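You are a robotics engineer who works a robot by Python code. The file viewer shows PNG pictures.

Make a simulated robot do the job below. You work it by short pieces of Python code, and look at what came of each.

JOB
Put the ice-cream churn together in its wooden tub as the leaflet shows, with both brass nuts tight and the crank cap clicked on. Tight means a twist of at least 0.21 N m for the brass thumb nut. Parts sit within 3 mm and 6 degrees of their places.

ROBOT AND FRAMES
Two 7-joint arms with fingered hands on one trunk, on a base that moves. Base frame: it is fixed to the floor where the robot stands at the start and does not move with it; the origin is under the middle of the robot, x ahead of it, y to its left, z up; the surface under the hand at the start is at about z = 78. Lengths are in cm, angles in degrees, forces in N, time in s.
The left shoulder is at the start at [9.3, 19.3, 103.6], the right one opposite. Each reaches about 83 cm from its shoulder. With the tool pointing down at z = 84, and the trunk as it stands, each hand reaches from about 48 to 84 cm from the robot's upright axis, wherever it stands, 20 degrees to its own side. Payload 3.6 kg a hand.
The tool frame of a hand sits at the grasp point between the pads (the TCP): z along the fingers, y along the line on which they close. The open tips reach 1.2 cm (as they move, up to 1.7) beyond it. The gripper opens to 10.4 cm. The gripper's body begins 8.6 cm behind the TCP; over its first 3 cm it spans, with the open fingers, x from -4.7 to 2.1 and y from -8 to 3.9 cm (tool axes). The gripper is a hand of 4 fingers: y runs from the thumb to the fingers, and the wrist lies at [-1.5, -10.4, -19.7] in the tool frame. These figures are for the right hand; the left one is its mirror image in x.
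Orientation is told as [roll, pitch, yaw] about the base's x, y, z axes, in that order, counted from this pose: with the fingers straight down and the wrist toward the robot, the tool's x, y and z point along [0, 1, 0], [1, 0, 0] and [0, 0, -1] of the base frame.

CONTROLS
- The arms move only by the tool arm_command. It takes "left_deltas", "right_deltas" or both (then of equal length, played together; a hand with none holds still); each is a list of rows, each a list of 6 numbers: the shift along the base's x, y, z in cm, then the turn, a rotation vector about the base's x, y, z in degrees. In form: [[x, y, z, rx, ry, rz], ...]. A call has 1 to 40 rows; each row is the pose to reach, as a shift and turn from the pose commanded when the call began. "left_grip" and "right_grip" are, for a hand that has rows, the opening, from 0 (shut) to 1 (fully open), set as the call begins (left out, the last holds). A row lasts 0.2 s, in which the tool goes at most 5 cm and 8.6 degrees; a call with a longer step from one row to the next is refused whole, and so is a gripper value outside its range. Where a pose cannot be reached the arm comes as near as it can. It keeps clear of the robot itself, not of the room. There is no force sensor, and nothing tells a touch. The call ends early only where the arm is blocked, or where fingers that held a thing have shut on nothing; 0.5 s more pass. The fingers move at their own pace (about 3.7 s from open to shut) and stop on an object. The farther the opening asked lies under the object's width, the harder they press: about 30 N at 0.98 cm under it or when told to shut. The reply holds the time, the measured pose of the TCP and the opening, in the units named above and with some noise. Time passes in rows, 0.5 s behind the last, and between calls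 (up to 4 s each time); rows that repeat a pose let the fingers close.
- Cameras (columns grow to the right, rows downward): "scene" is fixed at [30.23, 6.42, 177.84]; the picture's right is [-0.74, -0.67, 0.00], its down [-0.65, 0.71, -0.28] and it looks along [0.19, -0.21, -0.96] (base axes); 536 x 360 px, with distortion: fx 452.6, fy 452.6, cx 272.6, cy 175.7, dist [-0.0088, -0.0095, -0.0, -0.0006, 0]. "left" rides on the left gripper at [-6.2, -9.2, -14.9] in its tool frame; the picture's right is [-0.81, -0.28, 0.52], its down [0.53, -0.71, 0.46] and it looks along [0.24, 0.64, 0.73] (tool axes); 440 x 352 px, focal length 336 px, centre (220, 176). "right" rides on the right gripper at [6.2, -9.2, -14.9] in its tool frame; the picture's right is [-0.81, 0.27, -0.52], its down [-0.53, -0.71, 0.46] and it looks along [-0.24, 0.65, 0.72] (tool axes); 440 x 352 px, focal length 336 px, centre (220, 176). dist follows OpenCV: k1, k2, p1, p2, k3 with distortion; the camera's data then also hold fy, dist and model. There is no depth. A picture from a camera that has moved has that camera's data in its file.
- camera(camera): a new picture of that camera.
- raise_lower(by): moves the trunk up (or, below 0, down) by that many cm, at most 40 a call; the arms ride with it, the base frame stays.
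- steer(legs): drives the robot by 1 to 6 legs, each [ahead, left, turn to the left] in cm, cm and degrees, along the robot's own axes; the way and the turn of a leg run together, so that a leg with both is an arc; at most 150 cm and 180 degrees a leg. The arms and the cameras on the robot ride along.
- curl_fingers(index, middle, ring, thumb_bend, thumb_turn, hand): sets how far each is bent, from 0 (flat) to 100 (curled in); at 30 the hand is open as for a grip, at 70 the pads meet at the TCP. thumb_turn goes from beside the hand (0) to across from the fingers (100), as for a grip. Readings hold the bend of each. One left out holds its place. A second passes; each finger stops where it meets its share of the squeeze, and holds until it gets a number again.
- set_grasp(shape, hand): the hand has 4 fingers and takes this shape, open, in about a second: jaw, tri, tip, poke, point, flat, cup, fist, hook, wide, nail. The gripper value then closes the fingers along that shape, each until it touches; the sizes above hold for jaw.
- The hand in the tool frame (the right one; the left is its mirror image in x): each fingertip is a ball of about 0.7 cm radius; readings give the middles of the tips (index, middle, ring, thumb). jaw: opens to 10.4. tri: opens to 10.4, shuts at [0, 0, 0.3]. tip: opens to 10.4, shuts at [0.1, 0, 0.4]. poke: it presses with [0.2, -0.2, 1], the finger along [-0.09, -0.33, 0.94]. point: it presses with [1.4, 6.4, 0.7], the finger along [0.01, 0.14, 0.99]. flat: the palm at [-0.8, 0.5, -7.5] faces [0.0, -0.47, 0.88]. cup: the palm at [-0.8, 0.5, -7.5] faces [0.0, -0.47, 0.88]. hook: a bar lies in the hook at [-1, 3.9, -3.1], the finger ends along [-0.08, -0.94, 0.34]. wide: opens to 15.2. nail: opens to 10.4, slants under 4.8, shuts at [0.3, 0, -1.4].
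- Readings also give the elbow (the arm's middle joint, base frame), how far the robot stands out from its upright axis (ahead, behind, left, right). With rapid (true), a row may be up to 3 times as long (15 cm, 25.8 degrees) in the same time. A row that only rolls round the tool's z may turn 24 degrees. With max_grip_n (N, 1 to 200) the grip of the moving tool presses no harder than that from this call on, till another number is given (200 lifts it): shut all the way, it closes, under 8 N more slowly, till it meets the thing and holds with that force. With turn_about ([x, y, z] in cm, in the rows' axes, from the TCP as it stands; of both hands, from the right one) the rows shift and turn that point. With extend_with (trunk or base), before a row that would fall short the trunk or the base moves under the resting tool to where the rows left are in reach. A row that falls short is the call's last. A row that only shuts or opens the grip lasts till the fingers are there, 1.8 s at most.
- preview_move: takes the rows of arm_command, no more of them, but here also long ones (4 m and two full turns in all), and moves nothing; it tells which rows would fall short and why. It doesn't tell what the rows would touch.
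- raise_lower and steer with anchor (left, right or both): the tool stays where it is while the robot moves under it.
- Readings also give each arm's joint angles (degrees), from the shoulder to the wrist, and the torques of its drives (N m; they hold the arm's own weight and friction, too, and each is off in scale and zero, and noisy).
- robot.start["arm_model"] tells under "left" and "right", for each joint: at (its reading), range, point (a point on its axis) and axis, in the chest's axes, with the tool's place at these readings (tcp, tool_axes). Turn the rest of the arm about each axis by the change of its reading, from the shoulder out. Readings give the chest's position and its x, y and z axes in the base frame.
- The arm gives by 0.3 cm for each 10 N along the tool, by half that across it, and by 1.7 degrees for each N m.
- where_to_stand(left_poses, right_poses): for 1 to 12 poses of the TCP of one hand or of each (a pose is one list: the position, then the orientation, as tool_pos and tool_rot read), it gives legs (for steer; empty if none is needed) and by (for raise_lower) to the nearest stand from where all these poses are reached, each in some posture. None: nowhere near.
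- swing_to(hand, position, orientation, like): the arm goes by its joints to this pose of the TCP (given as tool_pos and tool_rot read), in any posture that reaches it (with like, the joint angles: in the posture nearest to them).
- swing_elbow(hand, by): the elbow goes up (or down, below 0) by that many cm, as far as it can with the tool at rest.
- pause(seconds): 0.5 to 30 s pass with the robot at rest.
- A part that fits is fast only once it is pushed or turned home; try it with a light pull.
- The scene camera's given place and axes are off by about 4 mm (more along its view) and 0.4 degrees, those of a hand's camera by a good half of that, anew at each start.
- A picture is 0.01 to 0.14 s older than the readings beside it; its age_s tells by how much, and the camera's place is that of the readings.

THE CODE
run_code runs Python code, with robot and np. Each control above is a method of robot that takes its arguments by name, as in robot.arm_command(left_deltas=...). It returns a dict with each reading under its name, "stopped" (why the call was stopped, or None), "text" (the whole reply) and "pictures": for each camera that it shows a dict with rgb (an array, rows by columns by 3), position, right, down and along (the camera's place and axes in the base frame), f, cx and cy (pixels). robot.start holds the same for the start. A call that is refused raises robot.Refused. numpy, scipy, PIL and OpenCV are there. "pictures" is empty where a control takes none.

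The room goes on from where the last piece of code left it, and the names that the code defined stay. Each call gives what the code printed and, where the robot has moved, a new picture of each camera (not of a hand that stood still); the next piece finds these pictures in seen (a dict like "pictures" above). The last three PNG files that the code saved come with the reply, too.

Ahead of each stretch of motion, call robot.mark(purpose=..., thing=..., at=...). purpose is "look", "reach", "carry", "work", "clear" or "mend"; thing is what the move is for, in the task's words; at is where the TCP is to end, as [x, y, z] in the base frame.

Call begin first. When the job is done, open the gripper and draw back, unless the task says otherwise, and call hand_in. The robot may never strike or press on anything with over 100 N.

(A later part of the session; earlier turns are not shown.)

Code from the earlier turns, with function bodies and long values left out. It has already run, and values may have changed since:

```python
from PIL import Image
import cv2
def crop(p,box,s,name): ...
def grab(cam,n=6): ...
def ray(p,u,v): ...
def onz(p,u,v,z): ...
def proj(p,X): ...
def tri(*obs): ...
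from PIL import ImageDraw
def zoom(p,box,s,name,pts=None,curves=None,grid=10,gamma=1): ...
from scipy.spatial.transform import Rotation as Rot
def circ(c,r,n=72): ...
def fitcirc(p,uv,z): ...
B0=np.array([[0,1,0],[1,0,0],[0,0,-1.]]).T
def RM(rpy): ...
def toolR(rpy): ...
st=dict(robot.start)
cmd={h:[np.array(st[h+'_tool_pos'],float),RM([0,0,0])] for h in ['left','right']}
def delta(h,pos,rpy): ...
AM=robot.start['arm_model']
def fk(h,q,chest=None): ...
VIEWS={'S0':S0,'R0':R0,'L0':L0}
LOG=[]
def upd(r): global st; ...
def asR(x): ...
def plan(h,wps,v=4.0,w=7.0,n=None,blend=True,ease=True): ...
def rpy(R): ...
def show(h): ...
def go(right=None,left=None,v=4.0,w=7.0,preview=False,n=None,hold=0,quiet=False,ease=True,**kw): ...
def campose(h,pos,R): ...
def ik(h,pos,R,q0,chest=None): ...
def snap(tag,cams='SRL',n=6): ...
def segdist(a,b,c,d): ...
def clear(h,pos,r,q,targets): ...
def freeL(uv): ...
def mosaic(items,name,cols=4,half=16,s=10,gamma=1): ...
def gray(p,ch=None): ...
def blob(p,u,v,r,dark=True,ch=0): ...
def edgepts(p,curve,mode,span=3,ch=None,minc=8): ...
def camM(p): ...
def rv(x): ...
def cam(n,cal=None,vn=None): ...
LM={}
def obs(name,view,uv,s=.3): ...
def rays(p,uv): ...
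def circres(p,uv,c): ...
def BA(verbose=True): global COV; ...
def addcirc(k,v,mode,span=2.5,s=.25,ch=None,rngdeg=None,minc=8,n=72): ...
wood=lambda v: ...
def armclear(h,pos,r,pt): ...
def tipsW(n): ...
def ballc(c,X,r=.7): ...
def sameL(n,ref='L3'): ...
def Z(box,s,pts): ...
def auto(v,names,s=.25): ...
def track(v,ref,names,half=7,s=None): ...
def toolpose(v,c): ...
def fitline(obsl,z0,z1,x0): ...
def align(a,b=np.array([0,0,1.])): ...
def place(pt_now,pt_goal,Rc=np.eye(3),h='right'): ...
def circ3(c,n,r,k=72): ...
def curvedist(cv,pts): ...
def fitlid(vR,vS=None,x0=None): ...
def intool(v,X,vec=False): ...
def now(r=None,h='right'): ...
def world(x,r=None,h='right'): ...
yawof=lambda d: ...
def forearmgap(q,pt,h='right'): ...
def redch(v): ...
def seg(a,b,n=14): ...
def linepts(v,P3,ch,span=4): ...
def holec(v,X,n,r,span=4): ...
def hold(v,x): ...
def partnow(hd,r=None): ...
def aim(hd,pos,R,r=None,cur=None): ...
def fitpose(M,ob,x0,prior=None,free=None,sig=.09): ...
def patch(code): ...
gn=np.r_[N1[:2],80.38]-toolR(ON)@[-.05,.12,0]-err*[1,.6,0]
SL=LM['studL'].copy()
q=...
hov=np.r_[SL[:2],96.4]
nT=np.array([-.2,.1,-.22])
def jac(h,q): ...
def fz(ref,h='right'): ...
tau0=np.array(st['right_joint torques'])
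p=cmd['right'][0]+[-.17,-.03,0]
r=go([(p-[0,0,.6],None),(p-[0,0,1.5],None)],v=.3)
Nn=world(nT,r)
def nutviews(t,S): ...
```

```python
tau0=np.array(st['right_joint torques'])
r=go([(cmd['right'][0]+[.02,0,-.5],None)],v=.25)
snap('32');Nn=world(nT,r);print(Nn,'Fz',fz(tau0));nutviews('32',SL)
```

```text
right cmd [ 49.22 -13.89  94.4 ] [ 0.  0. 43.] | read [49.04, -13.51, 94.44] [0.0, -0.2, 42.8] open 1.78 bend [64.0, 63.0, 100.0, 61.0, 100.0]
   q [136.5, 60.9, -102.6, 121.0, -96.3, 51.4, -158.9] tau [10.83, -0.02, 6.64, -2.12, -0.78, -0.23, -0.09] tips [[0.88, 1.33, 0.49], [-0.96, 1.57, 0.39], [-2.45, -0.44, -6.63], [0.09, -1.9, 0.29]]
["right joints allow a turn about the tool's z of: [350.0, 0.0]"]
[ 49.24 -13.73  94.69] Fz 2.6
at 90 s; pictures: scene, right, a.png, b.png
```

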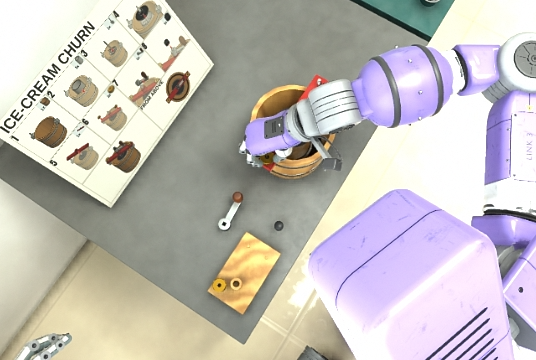

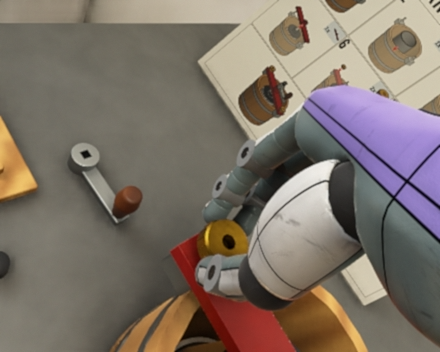

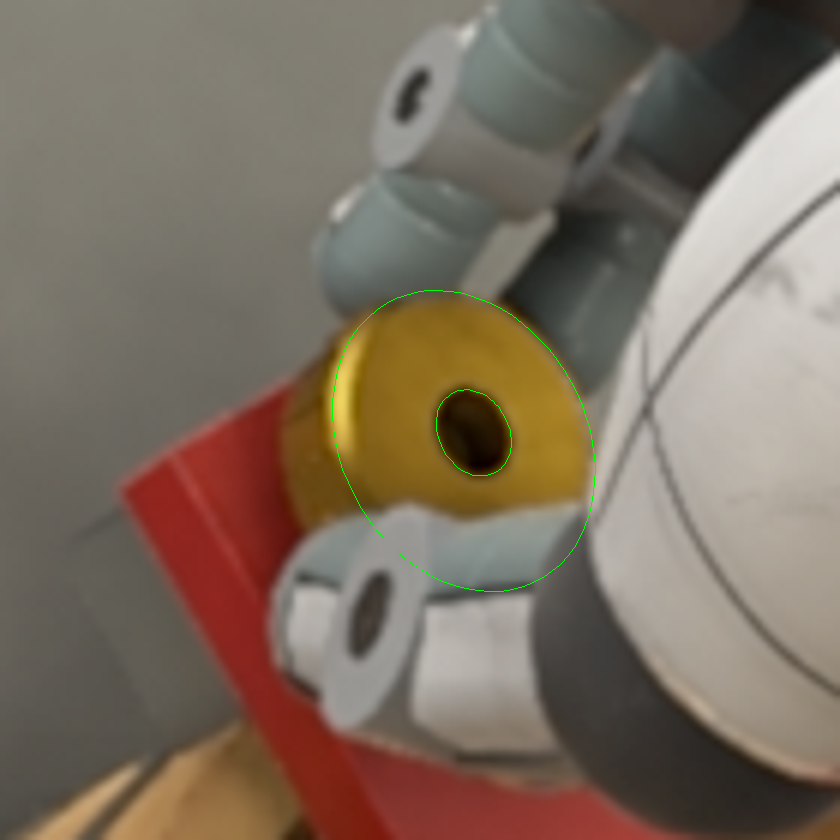

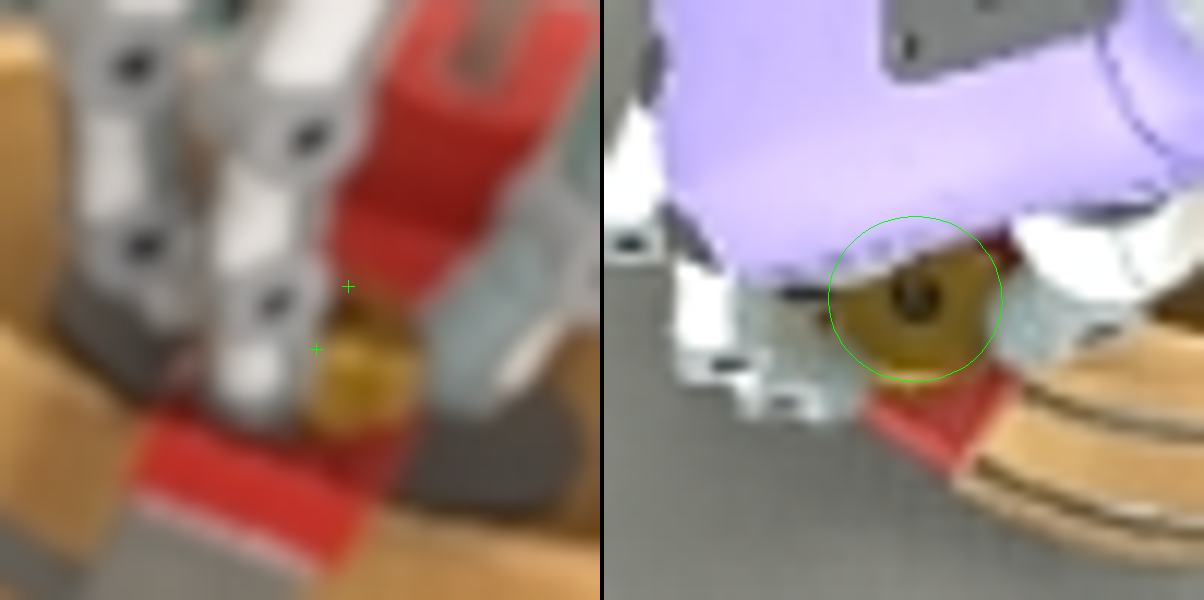

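```python
r=go([(cmd['right'][0]+[0,0,-.25],None)],v=.25)
snap('33');Nn=world(nT,r);print(Nn,'Fz',fz(tau0));nutviews('33',SL)
def flow(a,b,pts,half=8):
    A=gray(VIEWS[a]).astype(np.uint8);Bq=gray(VIEWS[b]);Bq=np.clip(Bq*A.mean()/Bq.mean(),0,255).astype(np.uint8);p0=np.array(pts,np.float32).reshape(-1,1,2)
    return (cv2.calcOpticalFlowPyrLK(A,Bq,p0,None,winSize=(2*half+1,)*2,maxLevel=1)[0]-p0)[:,0]
for a,b in(('31','32'),('32','33')): print(flow('R'+a,'R'+b,[(170,251),(228,242),(211,273),(218,186)]).round(2).tolist(),flow('L'+a,'L'+b,[(377,111),(381,97)],4).round(2).tolist())
```

```text
right cmd [ 49.22 -13.89  94.15] [ 0.  0. 43.] | read [49.01, -13.7, 94.46] [-0.1, -0.3, 42.7] open 1.77 bend [65.0, 63.0, 100.0, 61.0, 100.0]
   q [136.3, 61.0, -102.5, 121.0, -96.5, 51.2, -158.9] tau [9.06, -0.25, 4.94, -2.34, -0.93, 0.27, -0.2] tips [[0.88, 1.33, 0.49], [-0.96, 1.57, 0.39], [-2.45, -0.44, -6.63], [0.09, -1.9, 0.29]]
["right joints allow a turn about the tool's z of: [350.0, 0.0]"]
[ 49.24 -13.86  94.69] Fz 7.1
[[3.569999933242798, -1.7799999713897705], [0.23000000417232513, -0.17000000178813934], [0.25999999046325684, -0.09000000357627869], [0.5600000023841858, 0.20999999344348907]] [[-0.9800000190734863, 1.9800000190734863], [-0.8299999833106995, 2.069999933242798]]
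[[0.25, -0.15000000596046448], [0.5099999904632568, -0.4300000071525574], [-0.05999999865889549, 0.10999999940395355], [-0.019999999552965164, 0.029999999329447746]] [[-0.3700000047683716, 0.10999999940395355], [-0.38999998569488525, 0.3199999928474426]]
at 90 s; pictures: scene, a.png, b.png
```

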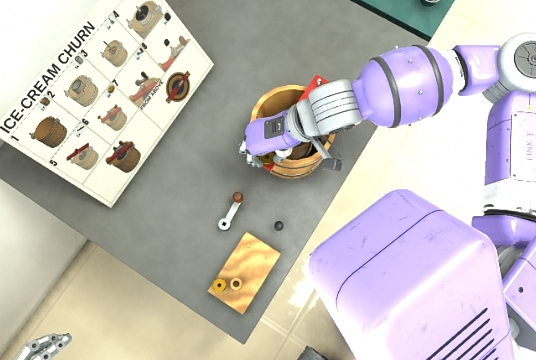

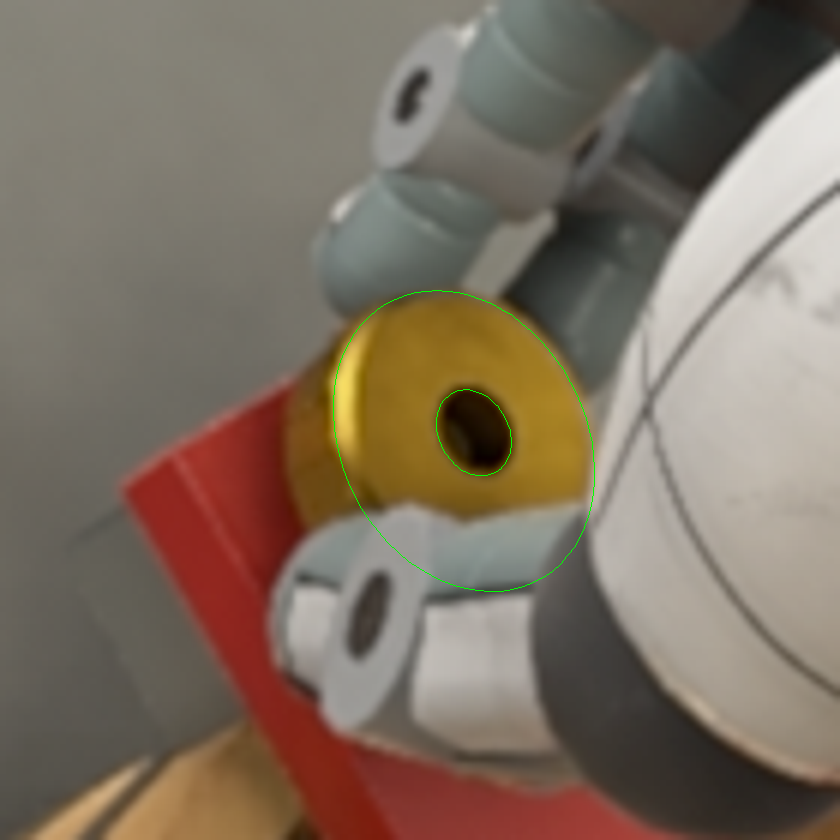

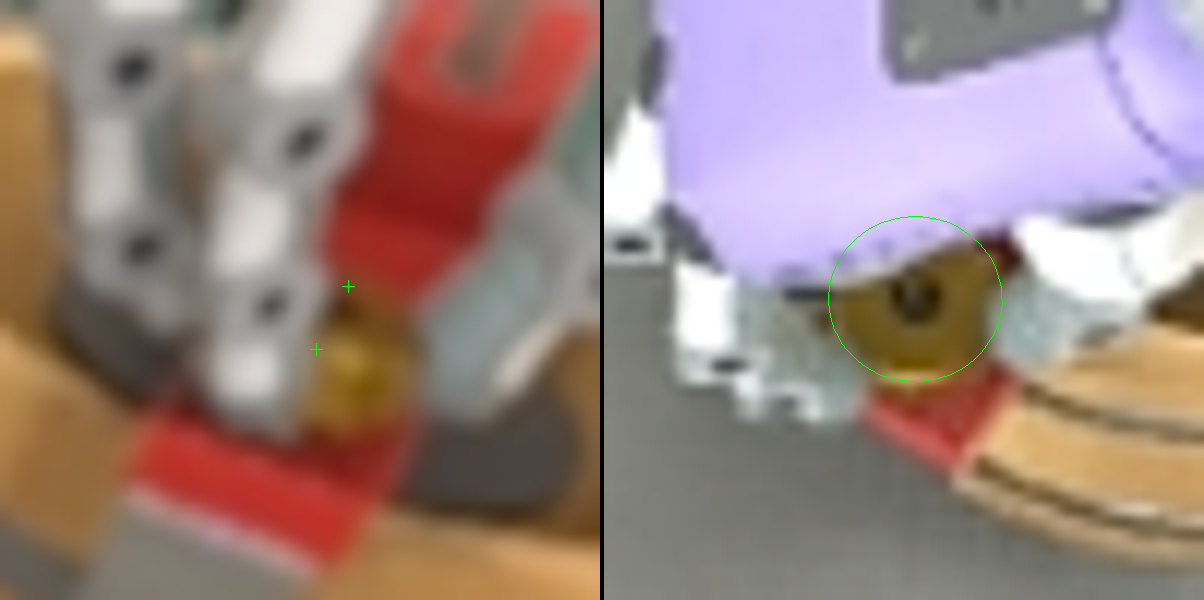

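```python
def turn(ang,off=(0,0,0),dz=0,step=20,shift=(0,0,0),preview=False,**kw):
    N=max(1,int(np.ceil(abs(ang)/step)))+(2 if abs(ang)>60 else 0)
    wgt=np.ones(N)
    if abs(ang)>60: wgt[[0,-1]]=.35;wgt[[1,-2]]=.75
    s=np.cumsum(wgt)/wgt.sum();p0,R0_=cmd['right'];o=R0_@B0@np.array(off,float)
    rows=[list(np.r_[(o-RM([0,0,ang*k])@o)+(np.array(shift)+[0,0,dz])*k,0,0,ang*k].round(4)) for k in s]
    if preview: print(robot.preview_move(right_deltas=rows)['text'].split('\n')[0]);return
    r=upd(robot.arm_command(right_deltas=rows,**kw))
    cmd['right']=[p0+np.array(rows[-1][:3]),RM([0,0,ang])@R0_];show('right')
    print([l for l in r['text'].split('\n') if not l.startswith(('left_','right_','clock','trunk','robot x','stands','chest'))]);return r
turn(-340,nT,preview=True)
robot.mark(purpose='work',thing='first brass thumb nut',at=[49.4,-13.9,94])
try: r=turn(-260,nT,dz=-.05,step=18)
except robot.Refused as e:
    print('refused',e);r=turn(-260,nT,dz=-.05,step=8.2)
snap('34');print(world(nT,r));nutviews('34',SL)
print(flow('S28','S34',[(253,135),(290,164),(330,143),(300,177)],6))
```

```text
every row is in reach
right cmd [ 49.39 -14.19  94.1 ] [  0.   0. 143.] | read [49.06, -14.26, 94.32] [0.4, -0.3, 143.4] open 1.69 bend [64.0, 61.0, 100.0, 62.0, 100.0]
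   q [143.1, 31.7, -123.0, 76.4, -31.2, 88.2, 67.5] tau [15.35, -0.97, 5.46, -4.39, -0.47, -1.32, -0.21] tips [[1.05, 1.38, 0.54], [-0.78, 1.78, 0.44], [-2.45, -0.44, -6.63], [0.17, -1.64, 0.35]]
["right joints allow a turn about the tool's z of: [80.0, -260.0]"]
[ 49.1  -13.98  94.54]
[[ 88.56 145.48]
 [ -5.55  -0.52]
 [-41.18 123.01]
 [ 21.45  21.86]]
at 94 s; pictures: scene, right, a.png, b.png
```

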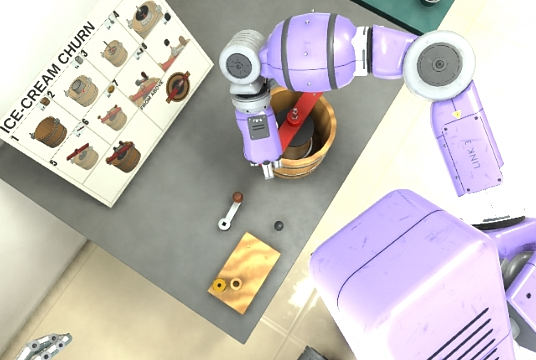

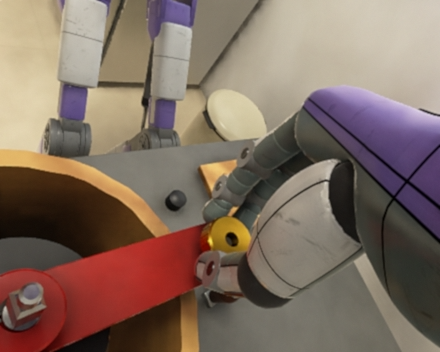

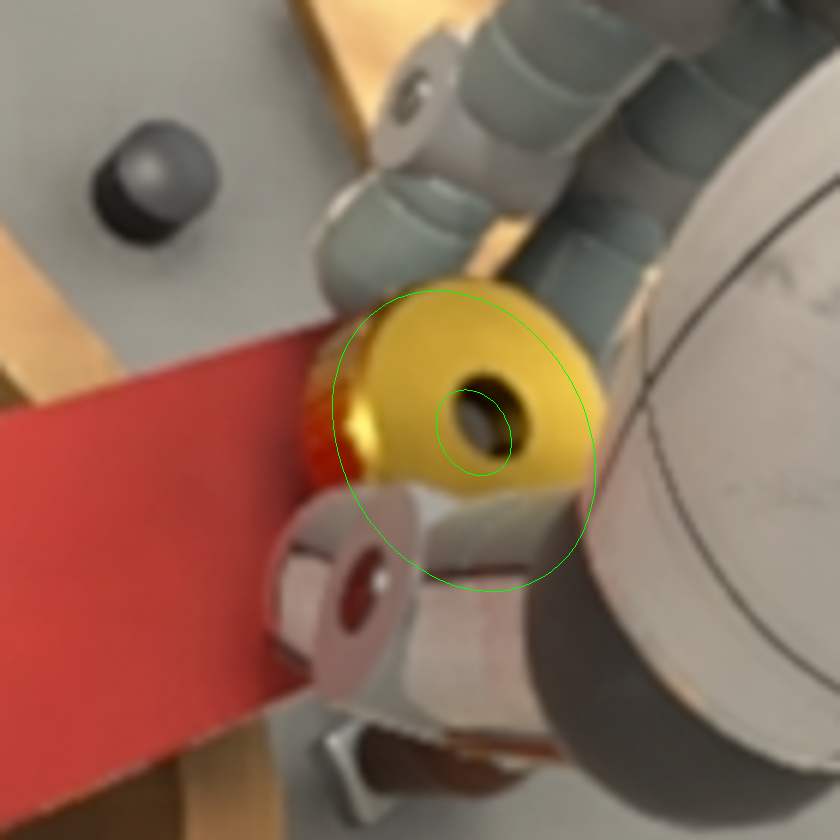

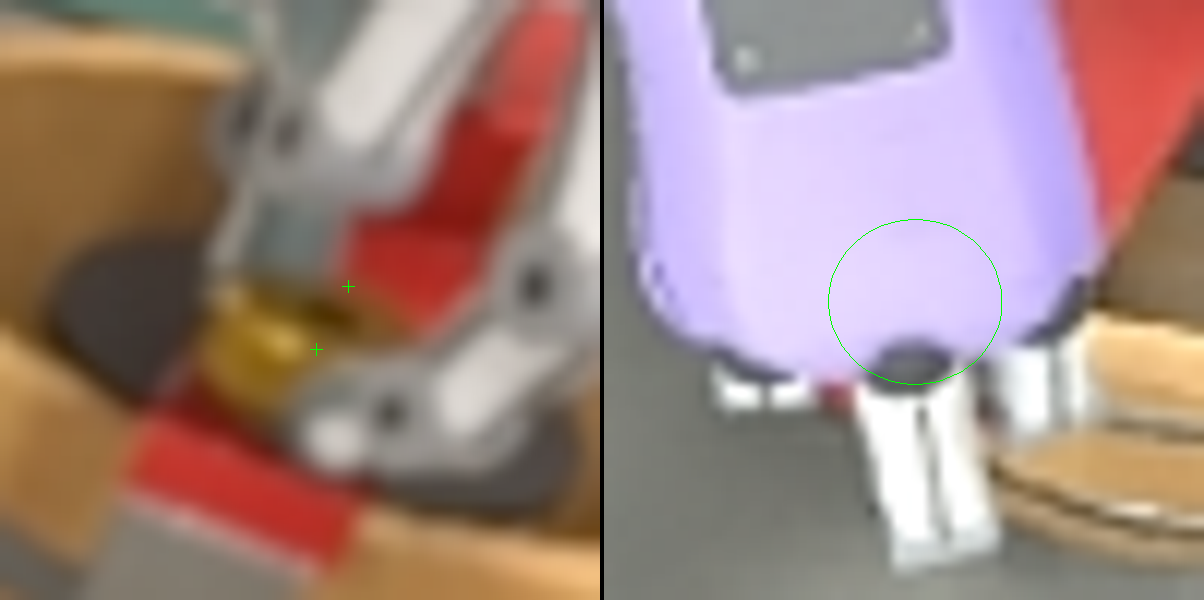

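```python
def strip(names,box,s,name,gamma=.7):
    ims=[zoom(VIEWS[n],box,s,None,grid=5 if box[2]-box[0]<70 else 0,gamma=gamma) for n in names];W,Hh=ims[0].size;c=min(len(ims),max(1,1400//W))
    M=Image.new('RGB',(c*(W+4),((len(ims)+c-1)//c)*(Hh+4)))
    for i,(im,n) in enumerate(zip(ims,names)): ImageDraw.Draw(im).text((W//2,Hh-14),n,fill=(0,255,0));M.paste(im,((i%c)*(W+4),(i//c)*(Hh+4)))
    M.save(name)
strip(['R31','R33','R34'],(214,225,246,257),14,'a.png',.6)
strip(['S28','S34'],(245,70,345,185),6,'b.png',1)
zoom(R34,(0,265,75,350),12,'c.png',grid=5)
print(flow('S28','S34',[(300,164),(322,153),(331,140),(300,177),(294,113)],5))
```

```text
[[  12.87   -3.31]
 [  24.11   37.56]
 [-158.88  237.51]
 [  27.11   19.93]
 [  -4.35  -47.04]]
at 94 s; pictures: a.png, b.png, c.png
```

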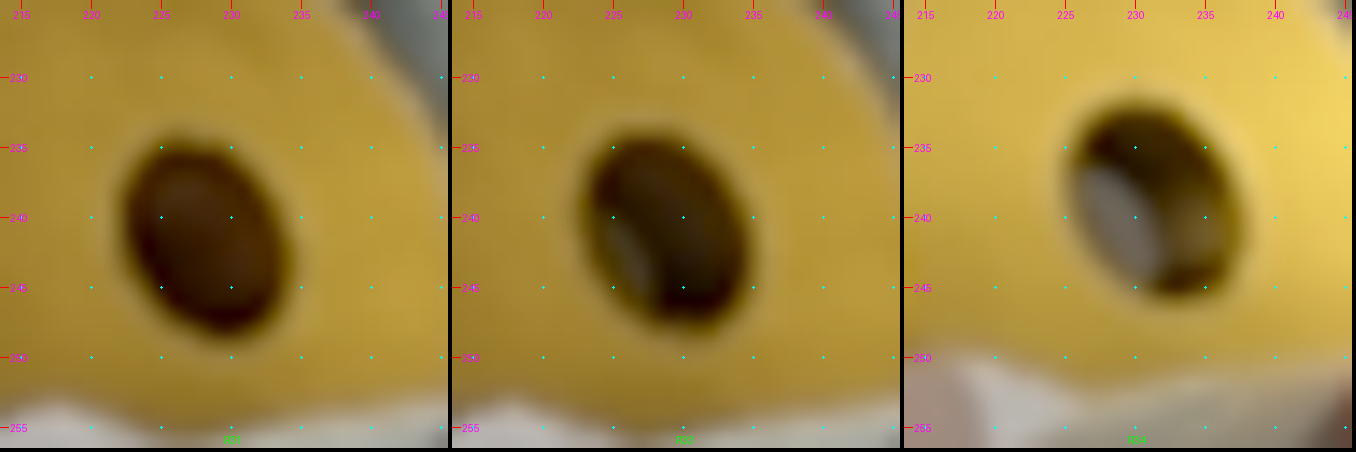

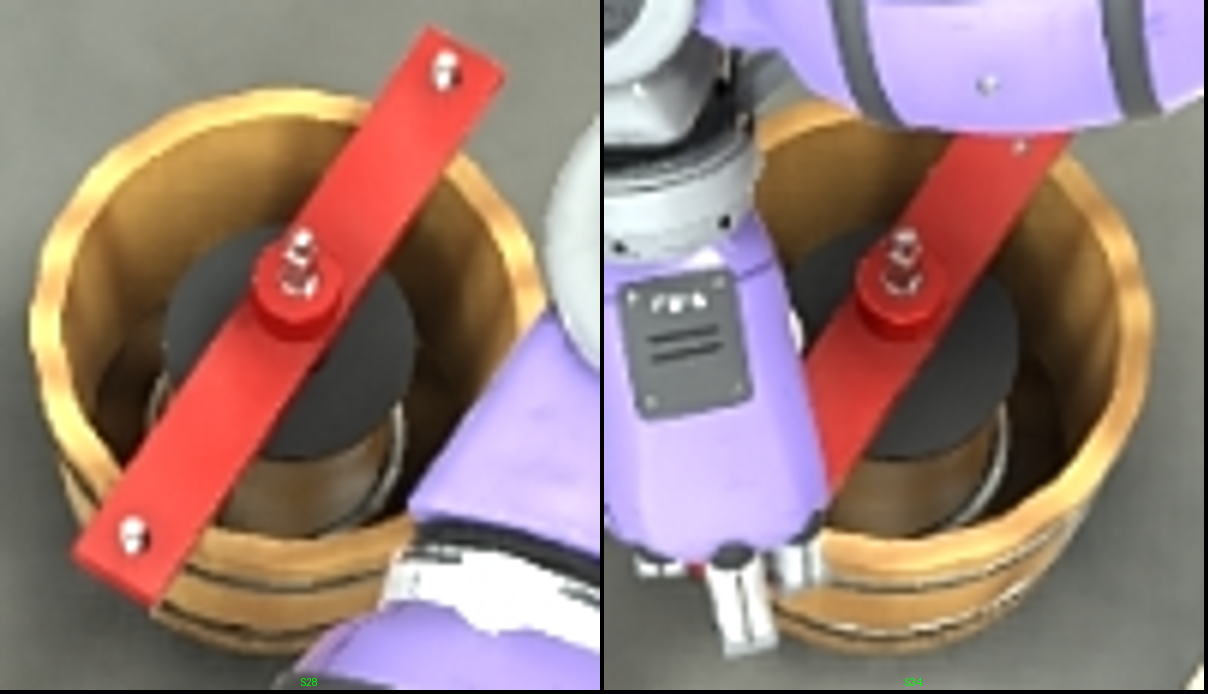

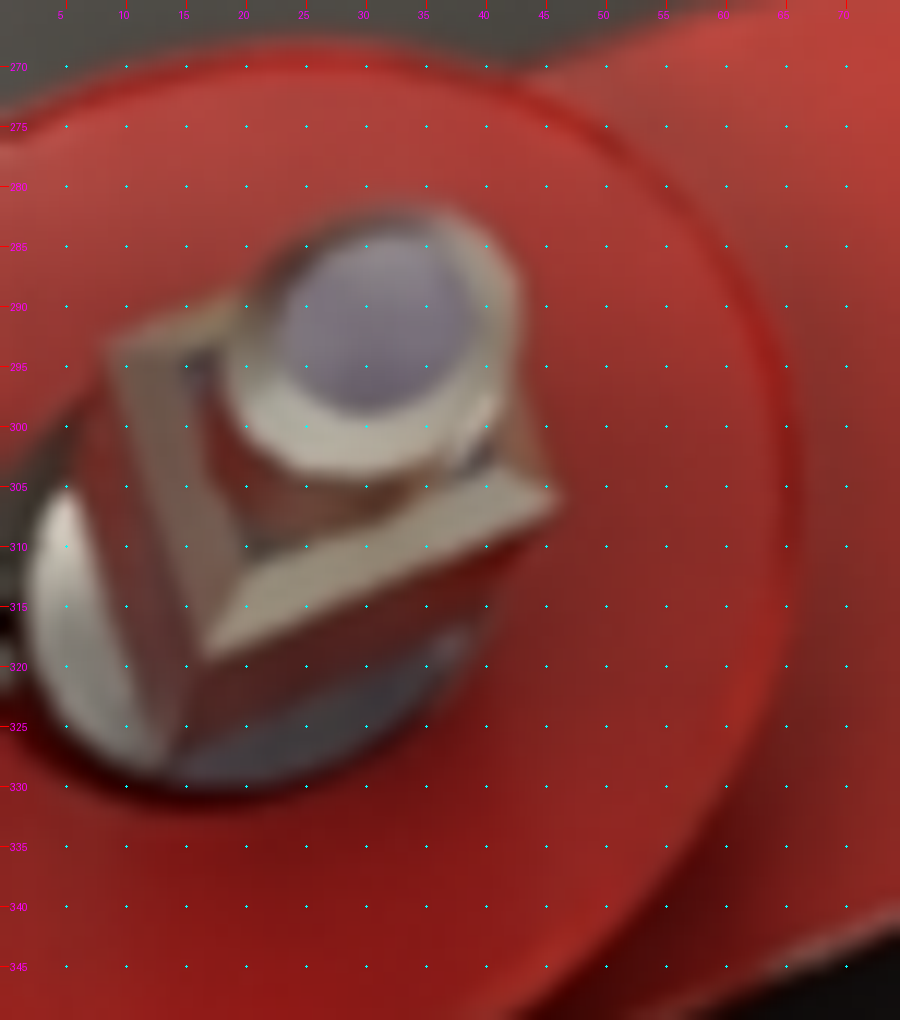

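```python
r=turn(-75,nT,dz=-.03,step=18,shift=(.12,0,0))
snap('35');print(world(nT,r));nutviews('35',SL)
strip(['R33','R34','R35'],(214,225,246,257),14,'c.png',.6)
c=cam('R34');cs_=[onz(c,*uv,96.7) for uv in((8.3,293.2),(16.3,319.5),(46.5,306.3))];print(cs_,np.degrees(np.arctan2(*(cs_[1]-cs_[0])[[1,0]])),np.degrees(np.arctan2(*(cs_[2]-cs_[1])[[1,0]])),np.linalg.norm(cs_[1]-cs_[0]),np.linalg.norm(cs_[2]-cs_[1]))
```

```text
right cmd [ 49.32 -13.98  94.07] [ 0.  0. 68.] | read [48.84, -13.8, 94.26] [0.3, -0.4, 68.4] open 1.65 bend [64.0, 63.0, 100.0, 62.0, 100.0]
   q [149.6, 55.6, -121.7, 110.2, -60.5, 43.1, 151.5] tau [12.13, -1.89, 6.2, -5.19, -1.19, -1.17, -0.32] tips [[0.86, 1.28, 0.57], [-0.73, 1.74, 0.41], [-2.45, -0.44, -6.63], [0.26, -1.88, 0.3]]
["right joints allow a turn about the tool's z of: [10.0, -340.0]"]
[ 49.12 -13.75  94.52]
[array([ 50.27, -24.19,  96.7 ]), array([ 51.08, -24.01,  96.7 ]), array([ 50.88, -23.19,  96.7 ])] 12.82902181394159 103.98260929964239 0.8273965223983466 0.8473902229439368
at 96 s; pictures: scene, right, a.png, b.png, c.png
```

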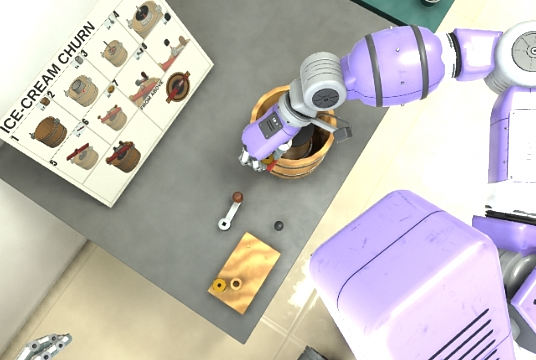

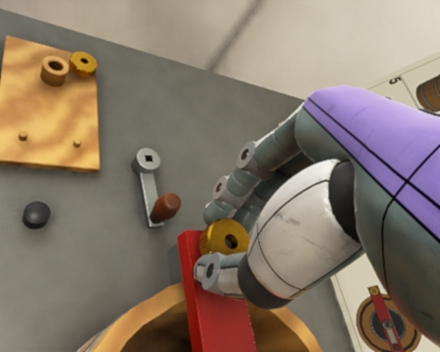

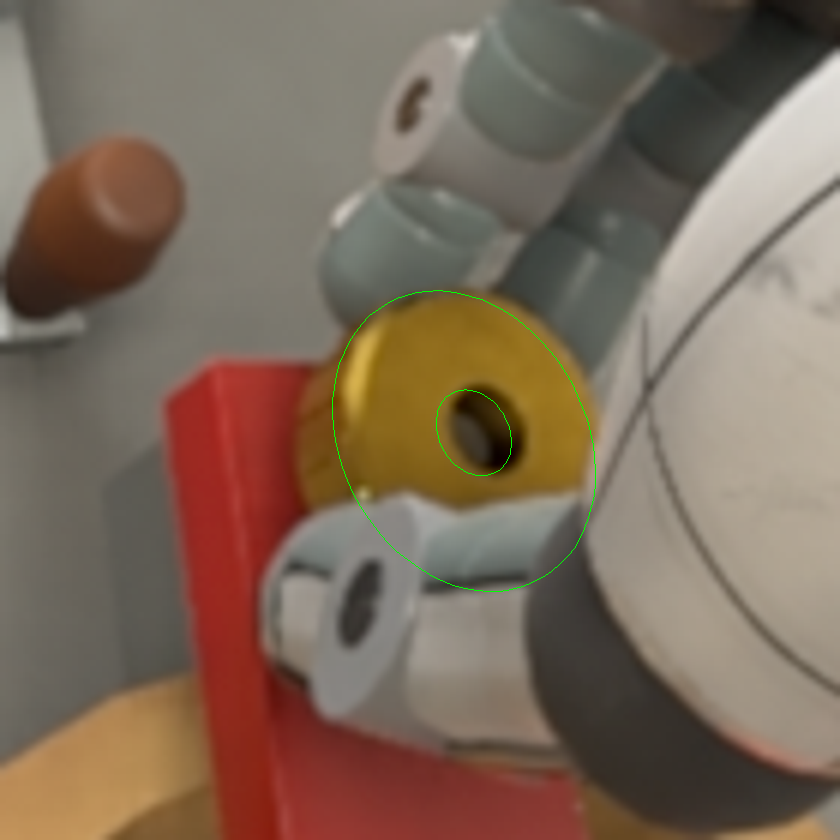

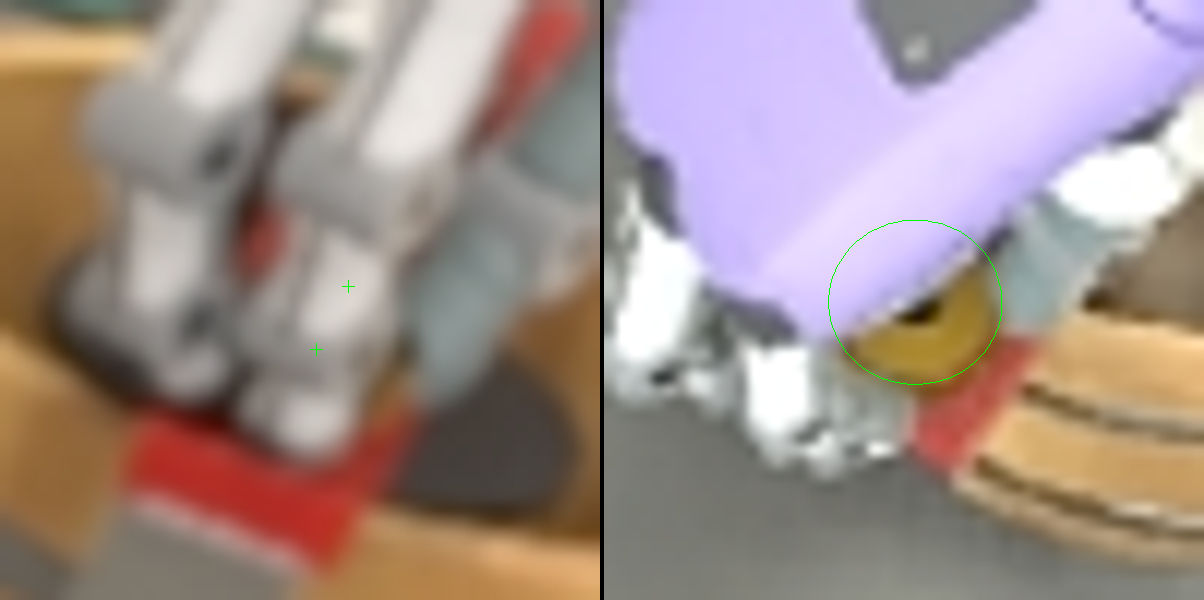

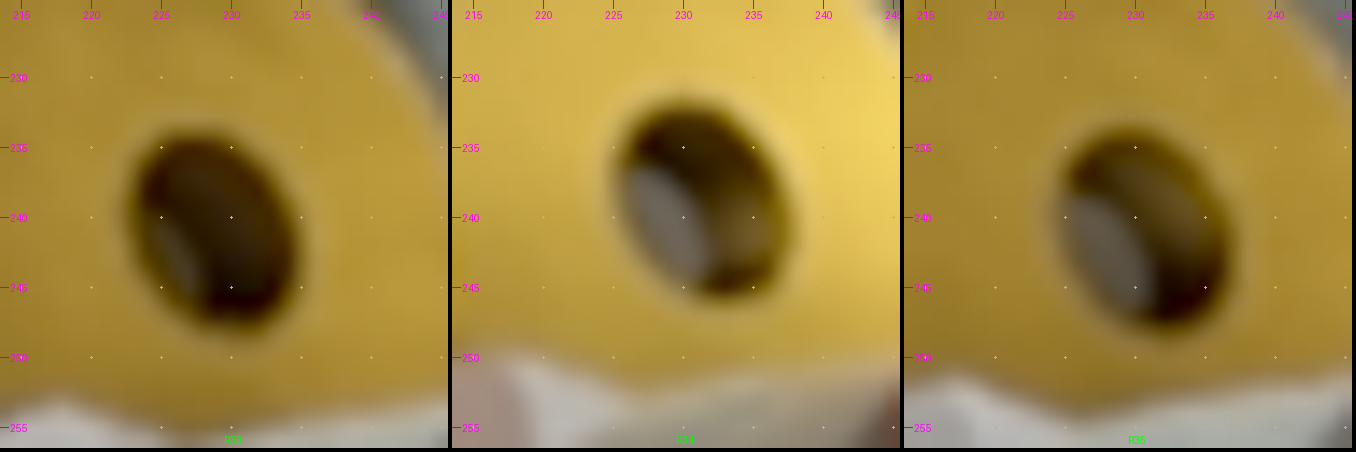

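```python
def frames(q,h='right'):
    m=AM[h];R=np.eye(3);t=np.zeros(3);c,C=np.array(st['chest position']),np.array(st['chest axes']).T;out=[]
    for i in range(7):
        a=np.array(m['axis'][i]);a=a/np.linalg.norm(a);p=np.array(m['point'][i]);pw=c+C@(R@p+t);aw=C@R@a
        Ri=Rot.from_rotvec(a*np.radians(q[i]-m['at'][i])).as_matrix();t=t+R@(p-Ri@p);R=R@Ri;out.append((pw/100,aw,C@R))
    return out
def greg(q):
    F=frames(q);Yg=np.zeros((7,35));z=np.array([0,0,9.81])
    for i in range(7):
        Yg[i,28+i]=1
        for k in range(i,7):
            Yg[i,4*k]=F[i][1]@np.cross(F[k][0]-F[i][0],z)
            for j in range(3): Yg[i,4*k+1+j]=F[i][1]@np.cross(F[k][2][:,j]*.1,z)
    return Yg
SG=np.array([.55,.55,.4,.4,.08,.08,.05])
data=[(np.array(l['right_joint angles']),np.array(l['right_joint torques'])) for l in LOG[:-4] if 'right_joint angles' in l]
def fitg(data):
    global GP
    Yg=np.vstack([greg(q)/SG[:,None] for q,t in data]);b=np.concatenate([t/SG for q,t in data]);w=np.ones(len(b))
    for it in range(6):
        GP=np.linalg.solve((Yg*w[:,None]).T@Yg+np.eye(35)*.3,(Yg*w[:,None]).T@b);e=(b-Yg@GP);w=1/(1+(e/2)**2)
    print(len(data),1.48*np.median(abs(e.reshape(-1,7)),0)*SG)
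fitg(data)
def wrench(ls):
    q=np.array(ls[0]['right_joint angles']);d=np.mean([l['right_joint torques'] for l in ls],0)-greg(q)@GP;J=jac('right',q)/SG[:,None]*np.sqrt(len(ls))
    Pm=np.diag(1/np.array([10,10,10,.07,.07,1])**2);Cv=np.linalg.inv(J.T@J+Pm);w=-Cv@J.T@(d/SG*np.sqrt(len(ls)));print('on hand F,M',w,'+-',np.sqrt(np.diag(Cv)));return w
for l in LOG[-6:]: wrench([l])
```

```text
43 [0.37 0.42 0.36 0.32 0.09 0.1  0.05]
on hand F,M [ 1.4   1.42 -1.89 -0.02 -0.02 -0.08] +- [0.66 0.63 1.   0.07 0.07 0.07]
on hand F,M [-1.09  0.19  0.21  0.01 -0.   -0.01] +- [0.68 0.64 1.02 0.07 0.07 0.07]
on hand F,M [-2.42  2.    2.15 -0.01  0.01  0.02] +- [0.68 0.64 1.03 0.07 0.07 0.07]
on hand F,M [-3.47  2.46  6.91  0.    0.01 -0.02] +- [0.68 0.64 1.03 0.07 0.07 0.07]
on hand F,M [-7.76 -0.33  4.55  0.01  0.01  0.07] +- [0.58 0.49 0.83 0.07 0.07 0.07]
on hand F,M [-7.64  2.51  3.52 -0.01 -0.01 -0.03] +- [0.54 0.71 0.98 0.07 0.07 0.08]
at 96 s; pictures: none, as the robot has not moved
```

```python
AXL=np.array([49.28,-13.92])
def tcpfor(ax_,yaw,z): return np.r_[ax_-(toolR([0,0,yaw])@nT)[:2],z]
go([(tcpfor(AXL,68,94.25),None)],right_grip=.42,quiet=True)
turn(335,nT,step=22)
go([(tcpfor(AXL,43,94.22),None)],right_grip=0.0,max_grip_n=20)
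snap('36','R');wrench(LOG[-1:])
r=turn(-180,nT,dz=-.14,step=18)
snap('37');print(world(nT,r));wrench(LOG[-1:]);nutviews('37',SL)
strip(['R35','R36','R37'],(214,225,246,257),14,'c.png',.6)
```

```text
["right joints allow a turn about the tool's z of: [10.0, -340.0]"]
right cmd [ 49.07 -13.84  94.25] [ 0.  0. 43.] | read [49.05, -13.71, 94.28] [0.0, -0.1, 43.1] open 4.41 bend [53.0, 53.0, 95.0, 53.0, 100.0]
   q [146.4, 59.2, -115.0, 121.1, -94.1, 45.4, -158.6] tau [11.01, -2.8, 7.76, -1.66, -0.06, -0.6, 0.06] tips [[0.88, 2.83, 0.4], [-0.93, 2.88, 0.43], [-2.51, -0.64, -5.6], [-0.04, -3.04, 0.31]]
["right joints allow a turn about the tool's z of: [350.0, 0.0]"]
right cmd [ 49.07 -13.84  94.22] [ 0.  0. 43.] | read [48.98, -13.76, 94.09] [-0.1, 0.0, 42.9] open 1.82 bend [65.0, 62.0, 99.0, 62.0, 100.0]
   q [146.2, 59.2, -115.1, 121.1, -94.4, 45.3, -158.1] tau [12.12, -2.31, 7.26, -2.06, -0.4, -0.37, -0.02] tips [[0.87, 1.34, 0.42], [-0.9, 1.7, 0.45], [-2.49, -0.71, -6.09], [0.09, -1.84, 0.28]]
["right joints allow a turn about the tool's z of: [350.0, 0.0]"]
on hand F,M [-0.26  1.71 -0.97  0.01  0.    0.02] +- [0.71 0.67 1.08 0.07 0.07 0.07]
right cmd [ 49.49 -14.    94.08] [   0.    0. -137.] | read [49.4, -14.13, 93.97] [-0.1, -0.3, -137.3] open 1.69 bend [65.0, 62.0, 100.0, 62.0, 100.0]
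   q [143.8, 16.7, -122.0, 78.5, -57.2, 108.3, 8.5] tau [16.35, -0.97, 6.67, -2.77, 0.45, 0.61, -0.06] tips [[0.87, 1.34, 0.42], [-0.8, 1.71, 0.51], [-2.55, -0.47, -6.47], [-0.07, -1.72, 0.29]]
["right joints allow a turn about the tool's z of: [160.0, -180.0]"]
[ 49.22 -14.01  94.28]
on hand F,M [ 0.32 -2.76 -1.84  0.01  0.   -0.01] +- [0.55 0.53 0.85 0.07 0.07 0.07]
at 105 s; pictures: scene, right, a.png, b.png, c.png
```

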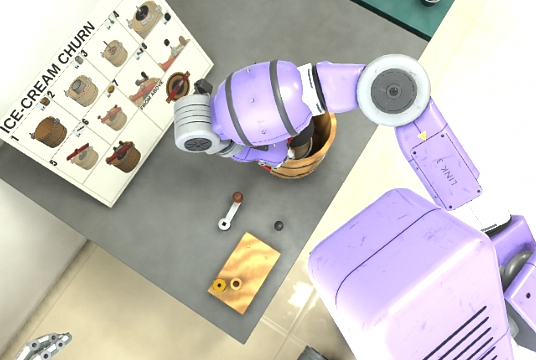

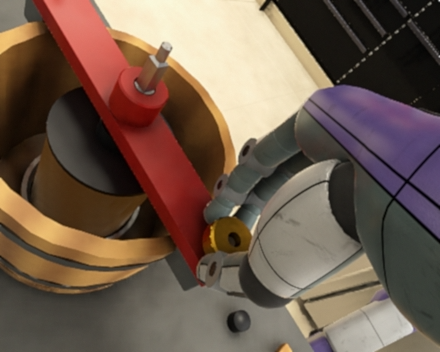

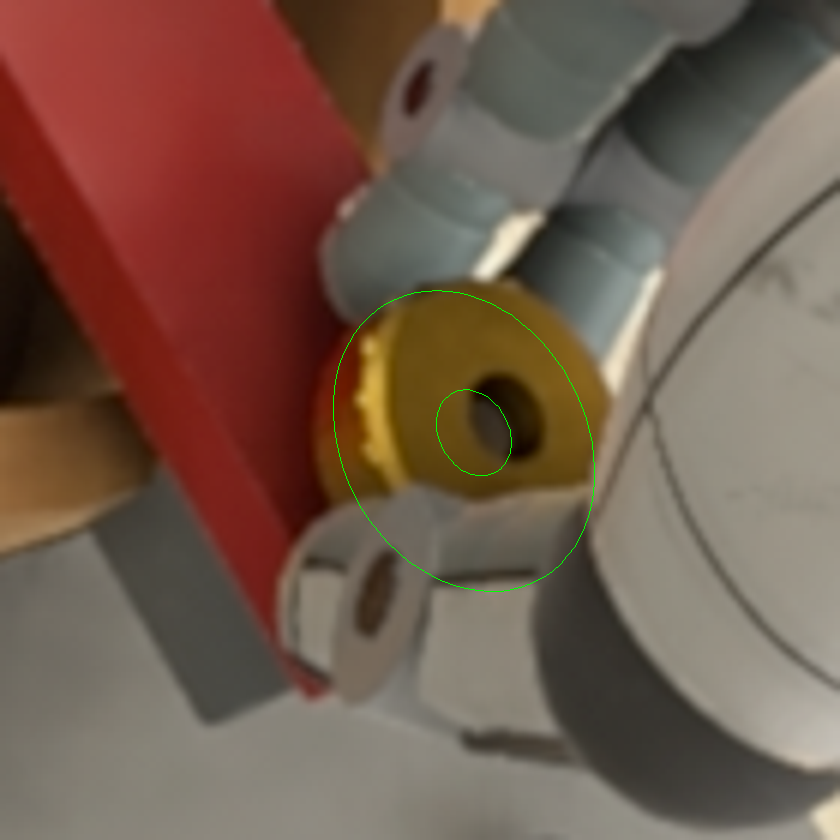

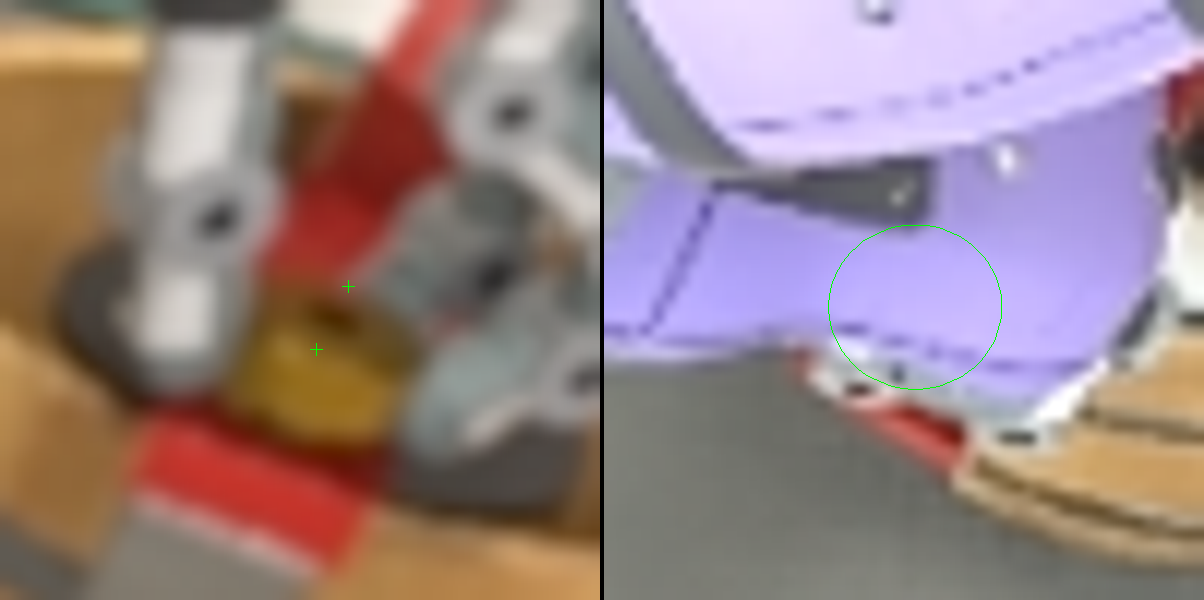

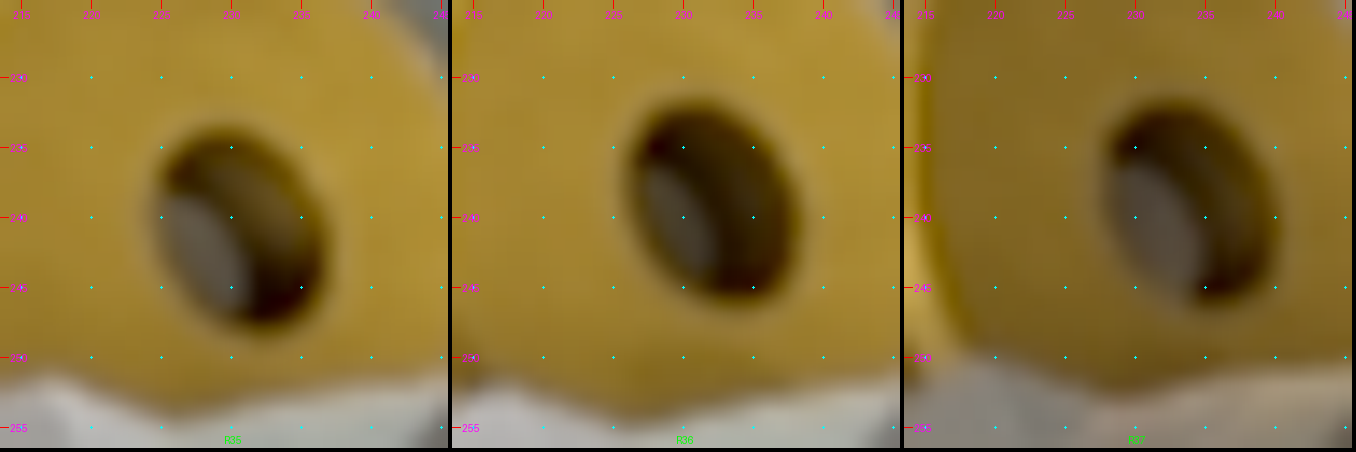

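```python
r=turn(-155,nT,dz=.06,step=18)
snap('38');print(world(nT,r));wrench(LOG[-1:]);nutviews('38',SL)
strip(['R36','R37','R38'],(214,225,246,257),14,'c.png',.6)
```

```text
right cmd [ 49.06 -13.94  94.14] [ 0.  0. 68.] | read [48.88, -13.85, 94.06] [0.2, -0.1, 68.0] open 1.68 bend [65.0, 62.0, 100.0, 62.0, 100.0]
   q [151.4, 55.3, -123.8, 110.9, -60.3, 42.1, 152.0] tau [15.11, -2.36, 9.2, -3.76, 0.03, -1.6, -0.03] tips [[0.87, 1.34, 0.42], [-0.79, 1.74, 0.38], [-2.55, -0.47, -6.47], [0.13, -1.8, 0.3]]
["right joints allow a turn about the tool's z of: [10.0, -340.0]"]
[ 49.13 -13.82  94.33]
on hand F,M [-3.55  0.04 -5.24 -0.02 -0.    0.02] +- [0.54 0.72 1.   0.07 0.07 0.08]
at 108 s; pictures: scene, right, a.png, b.png, c.png
```

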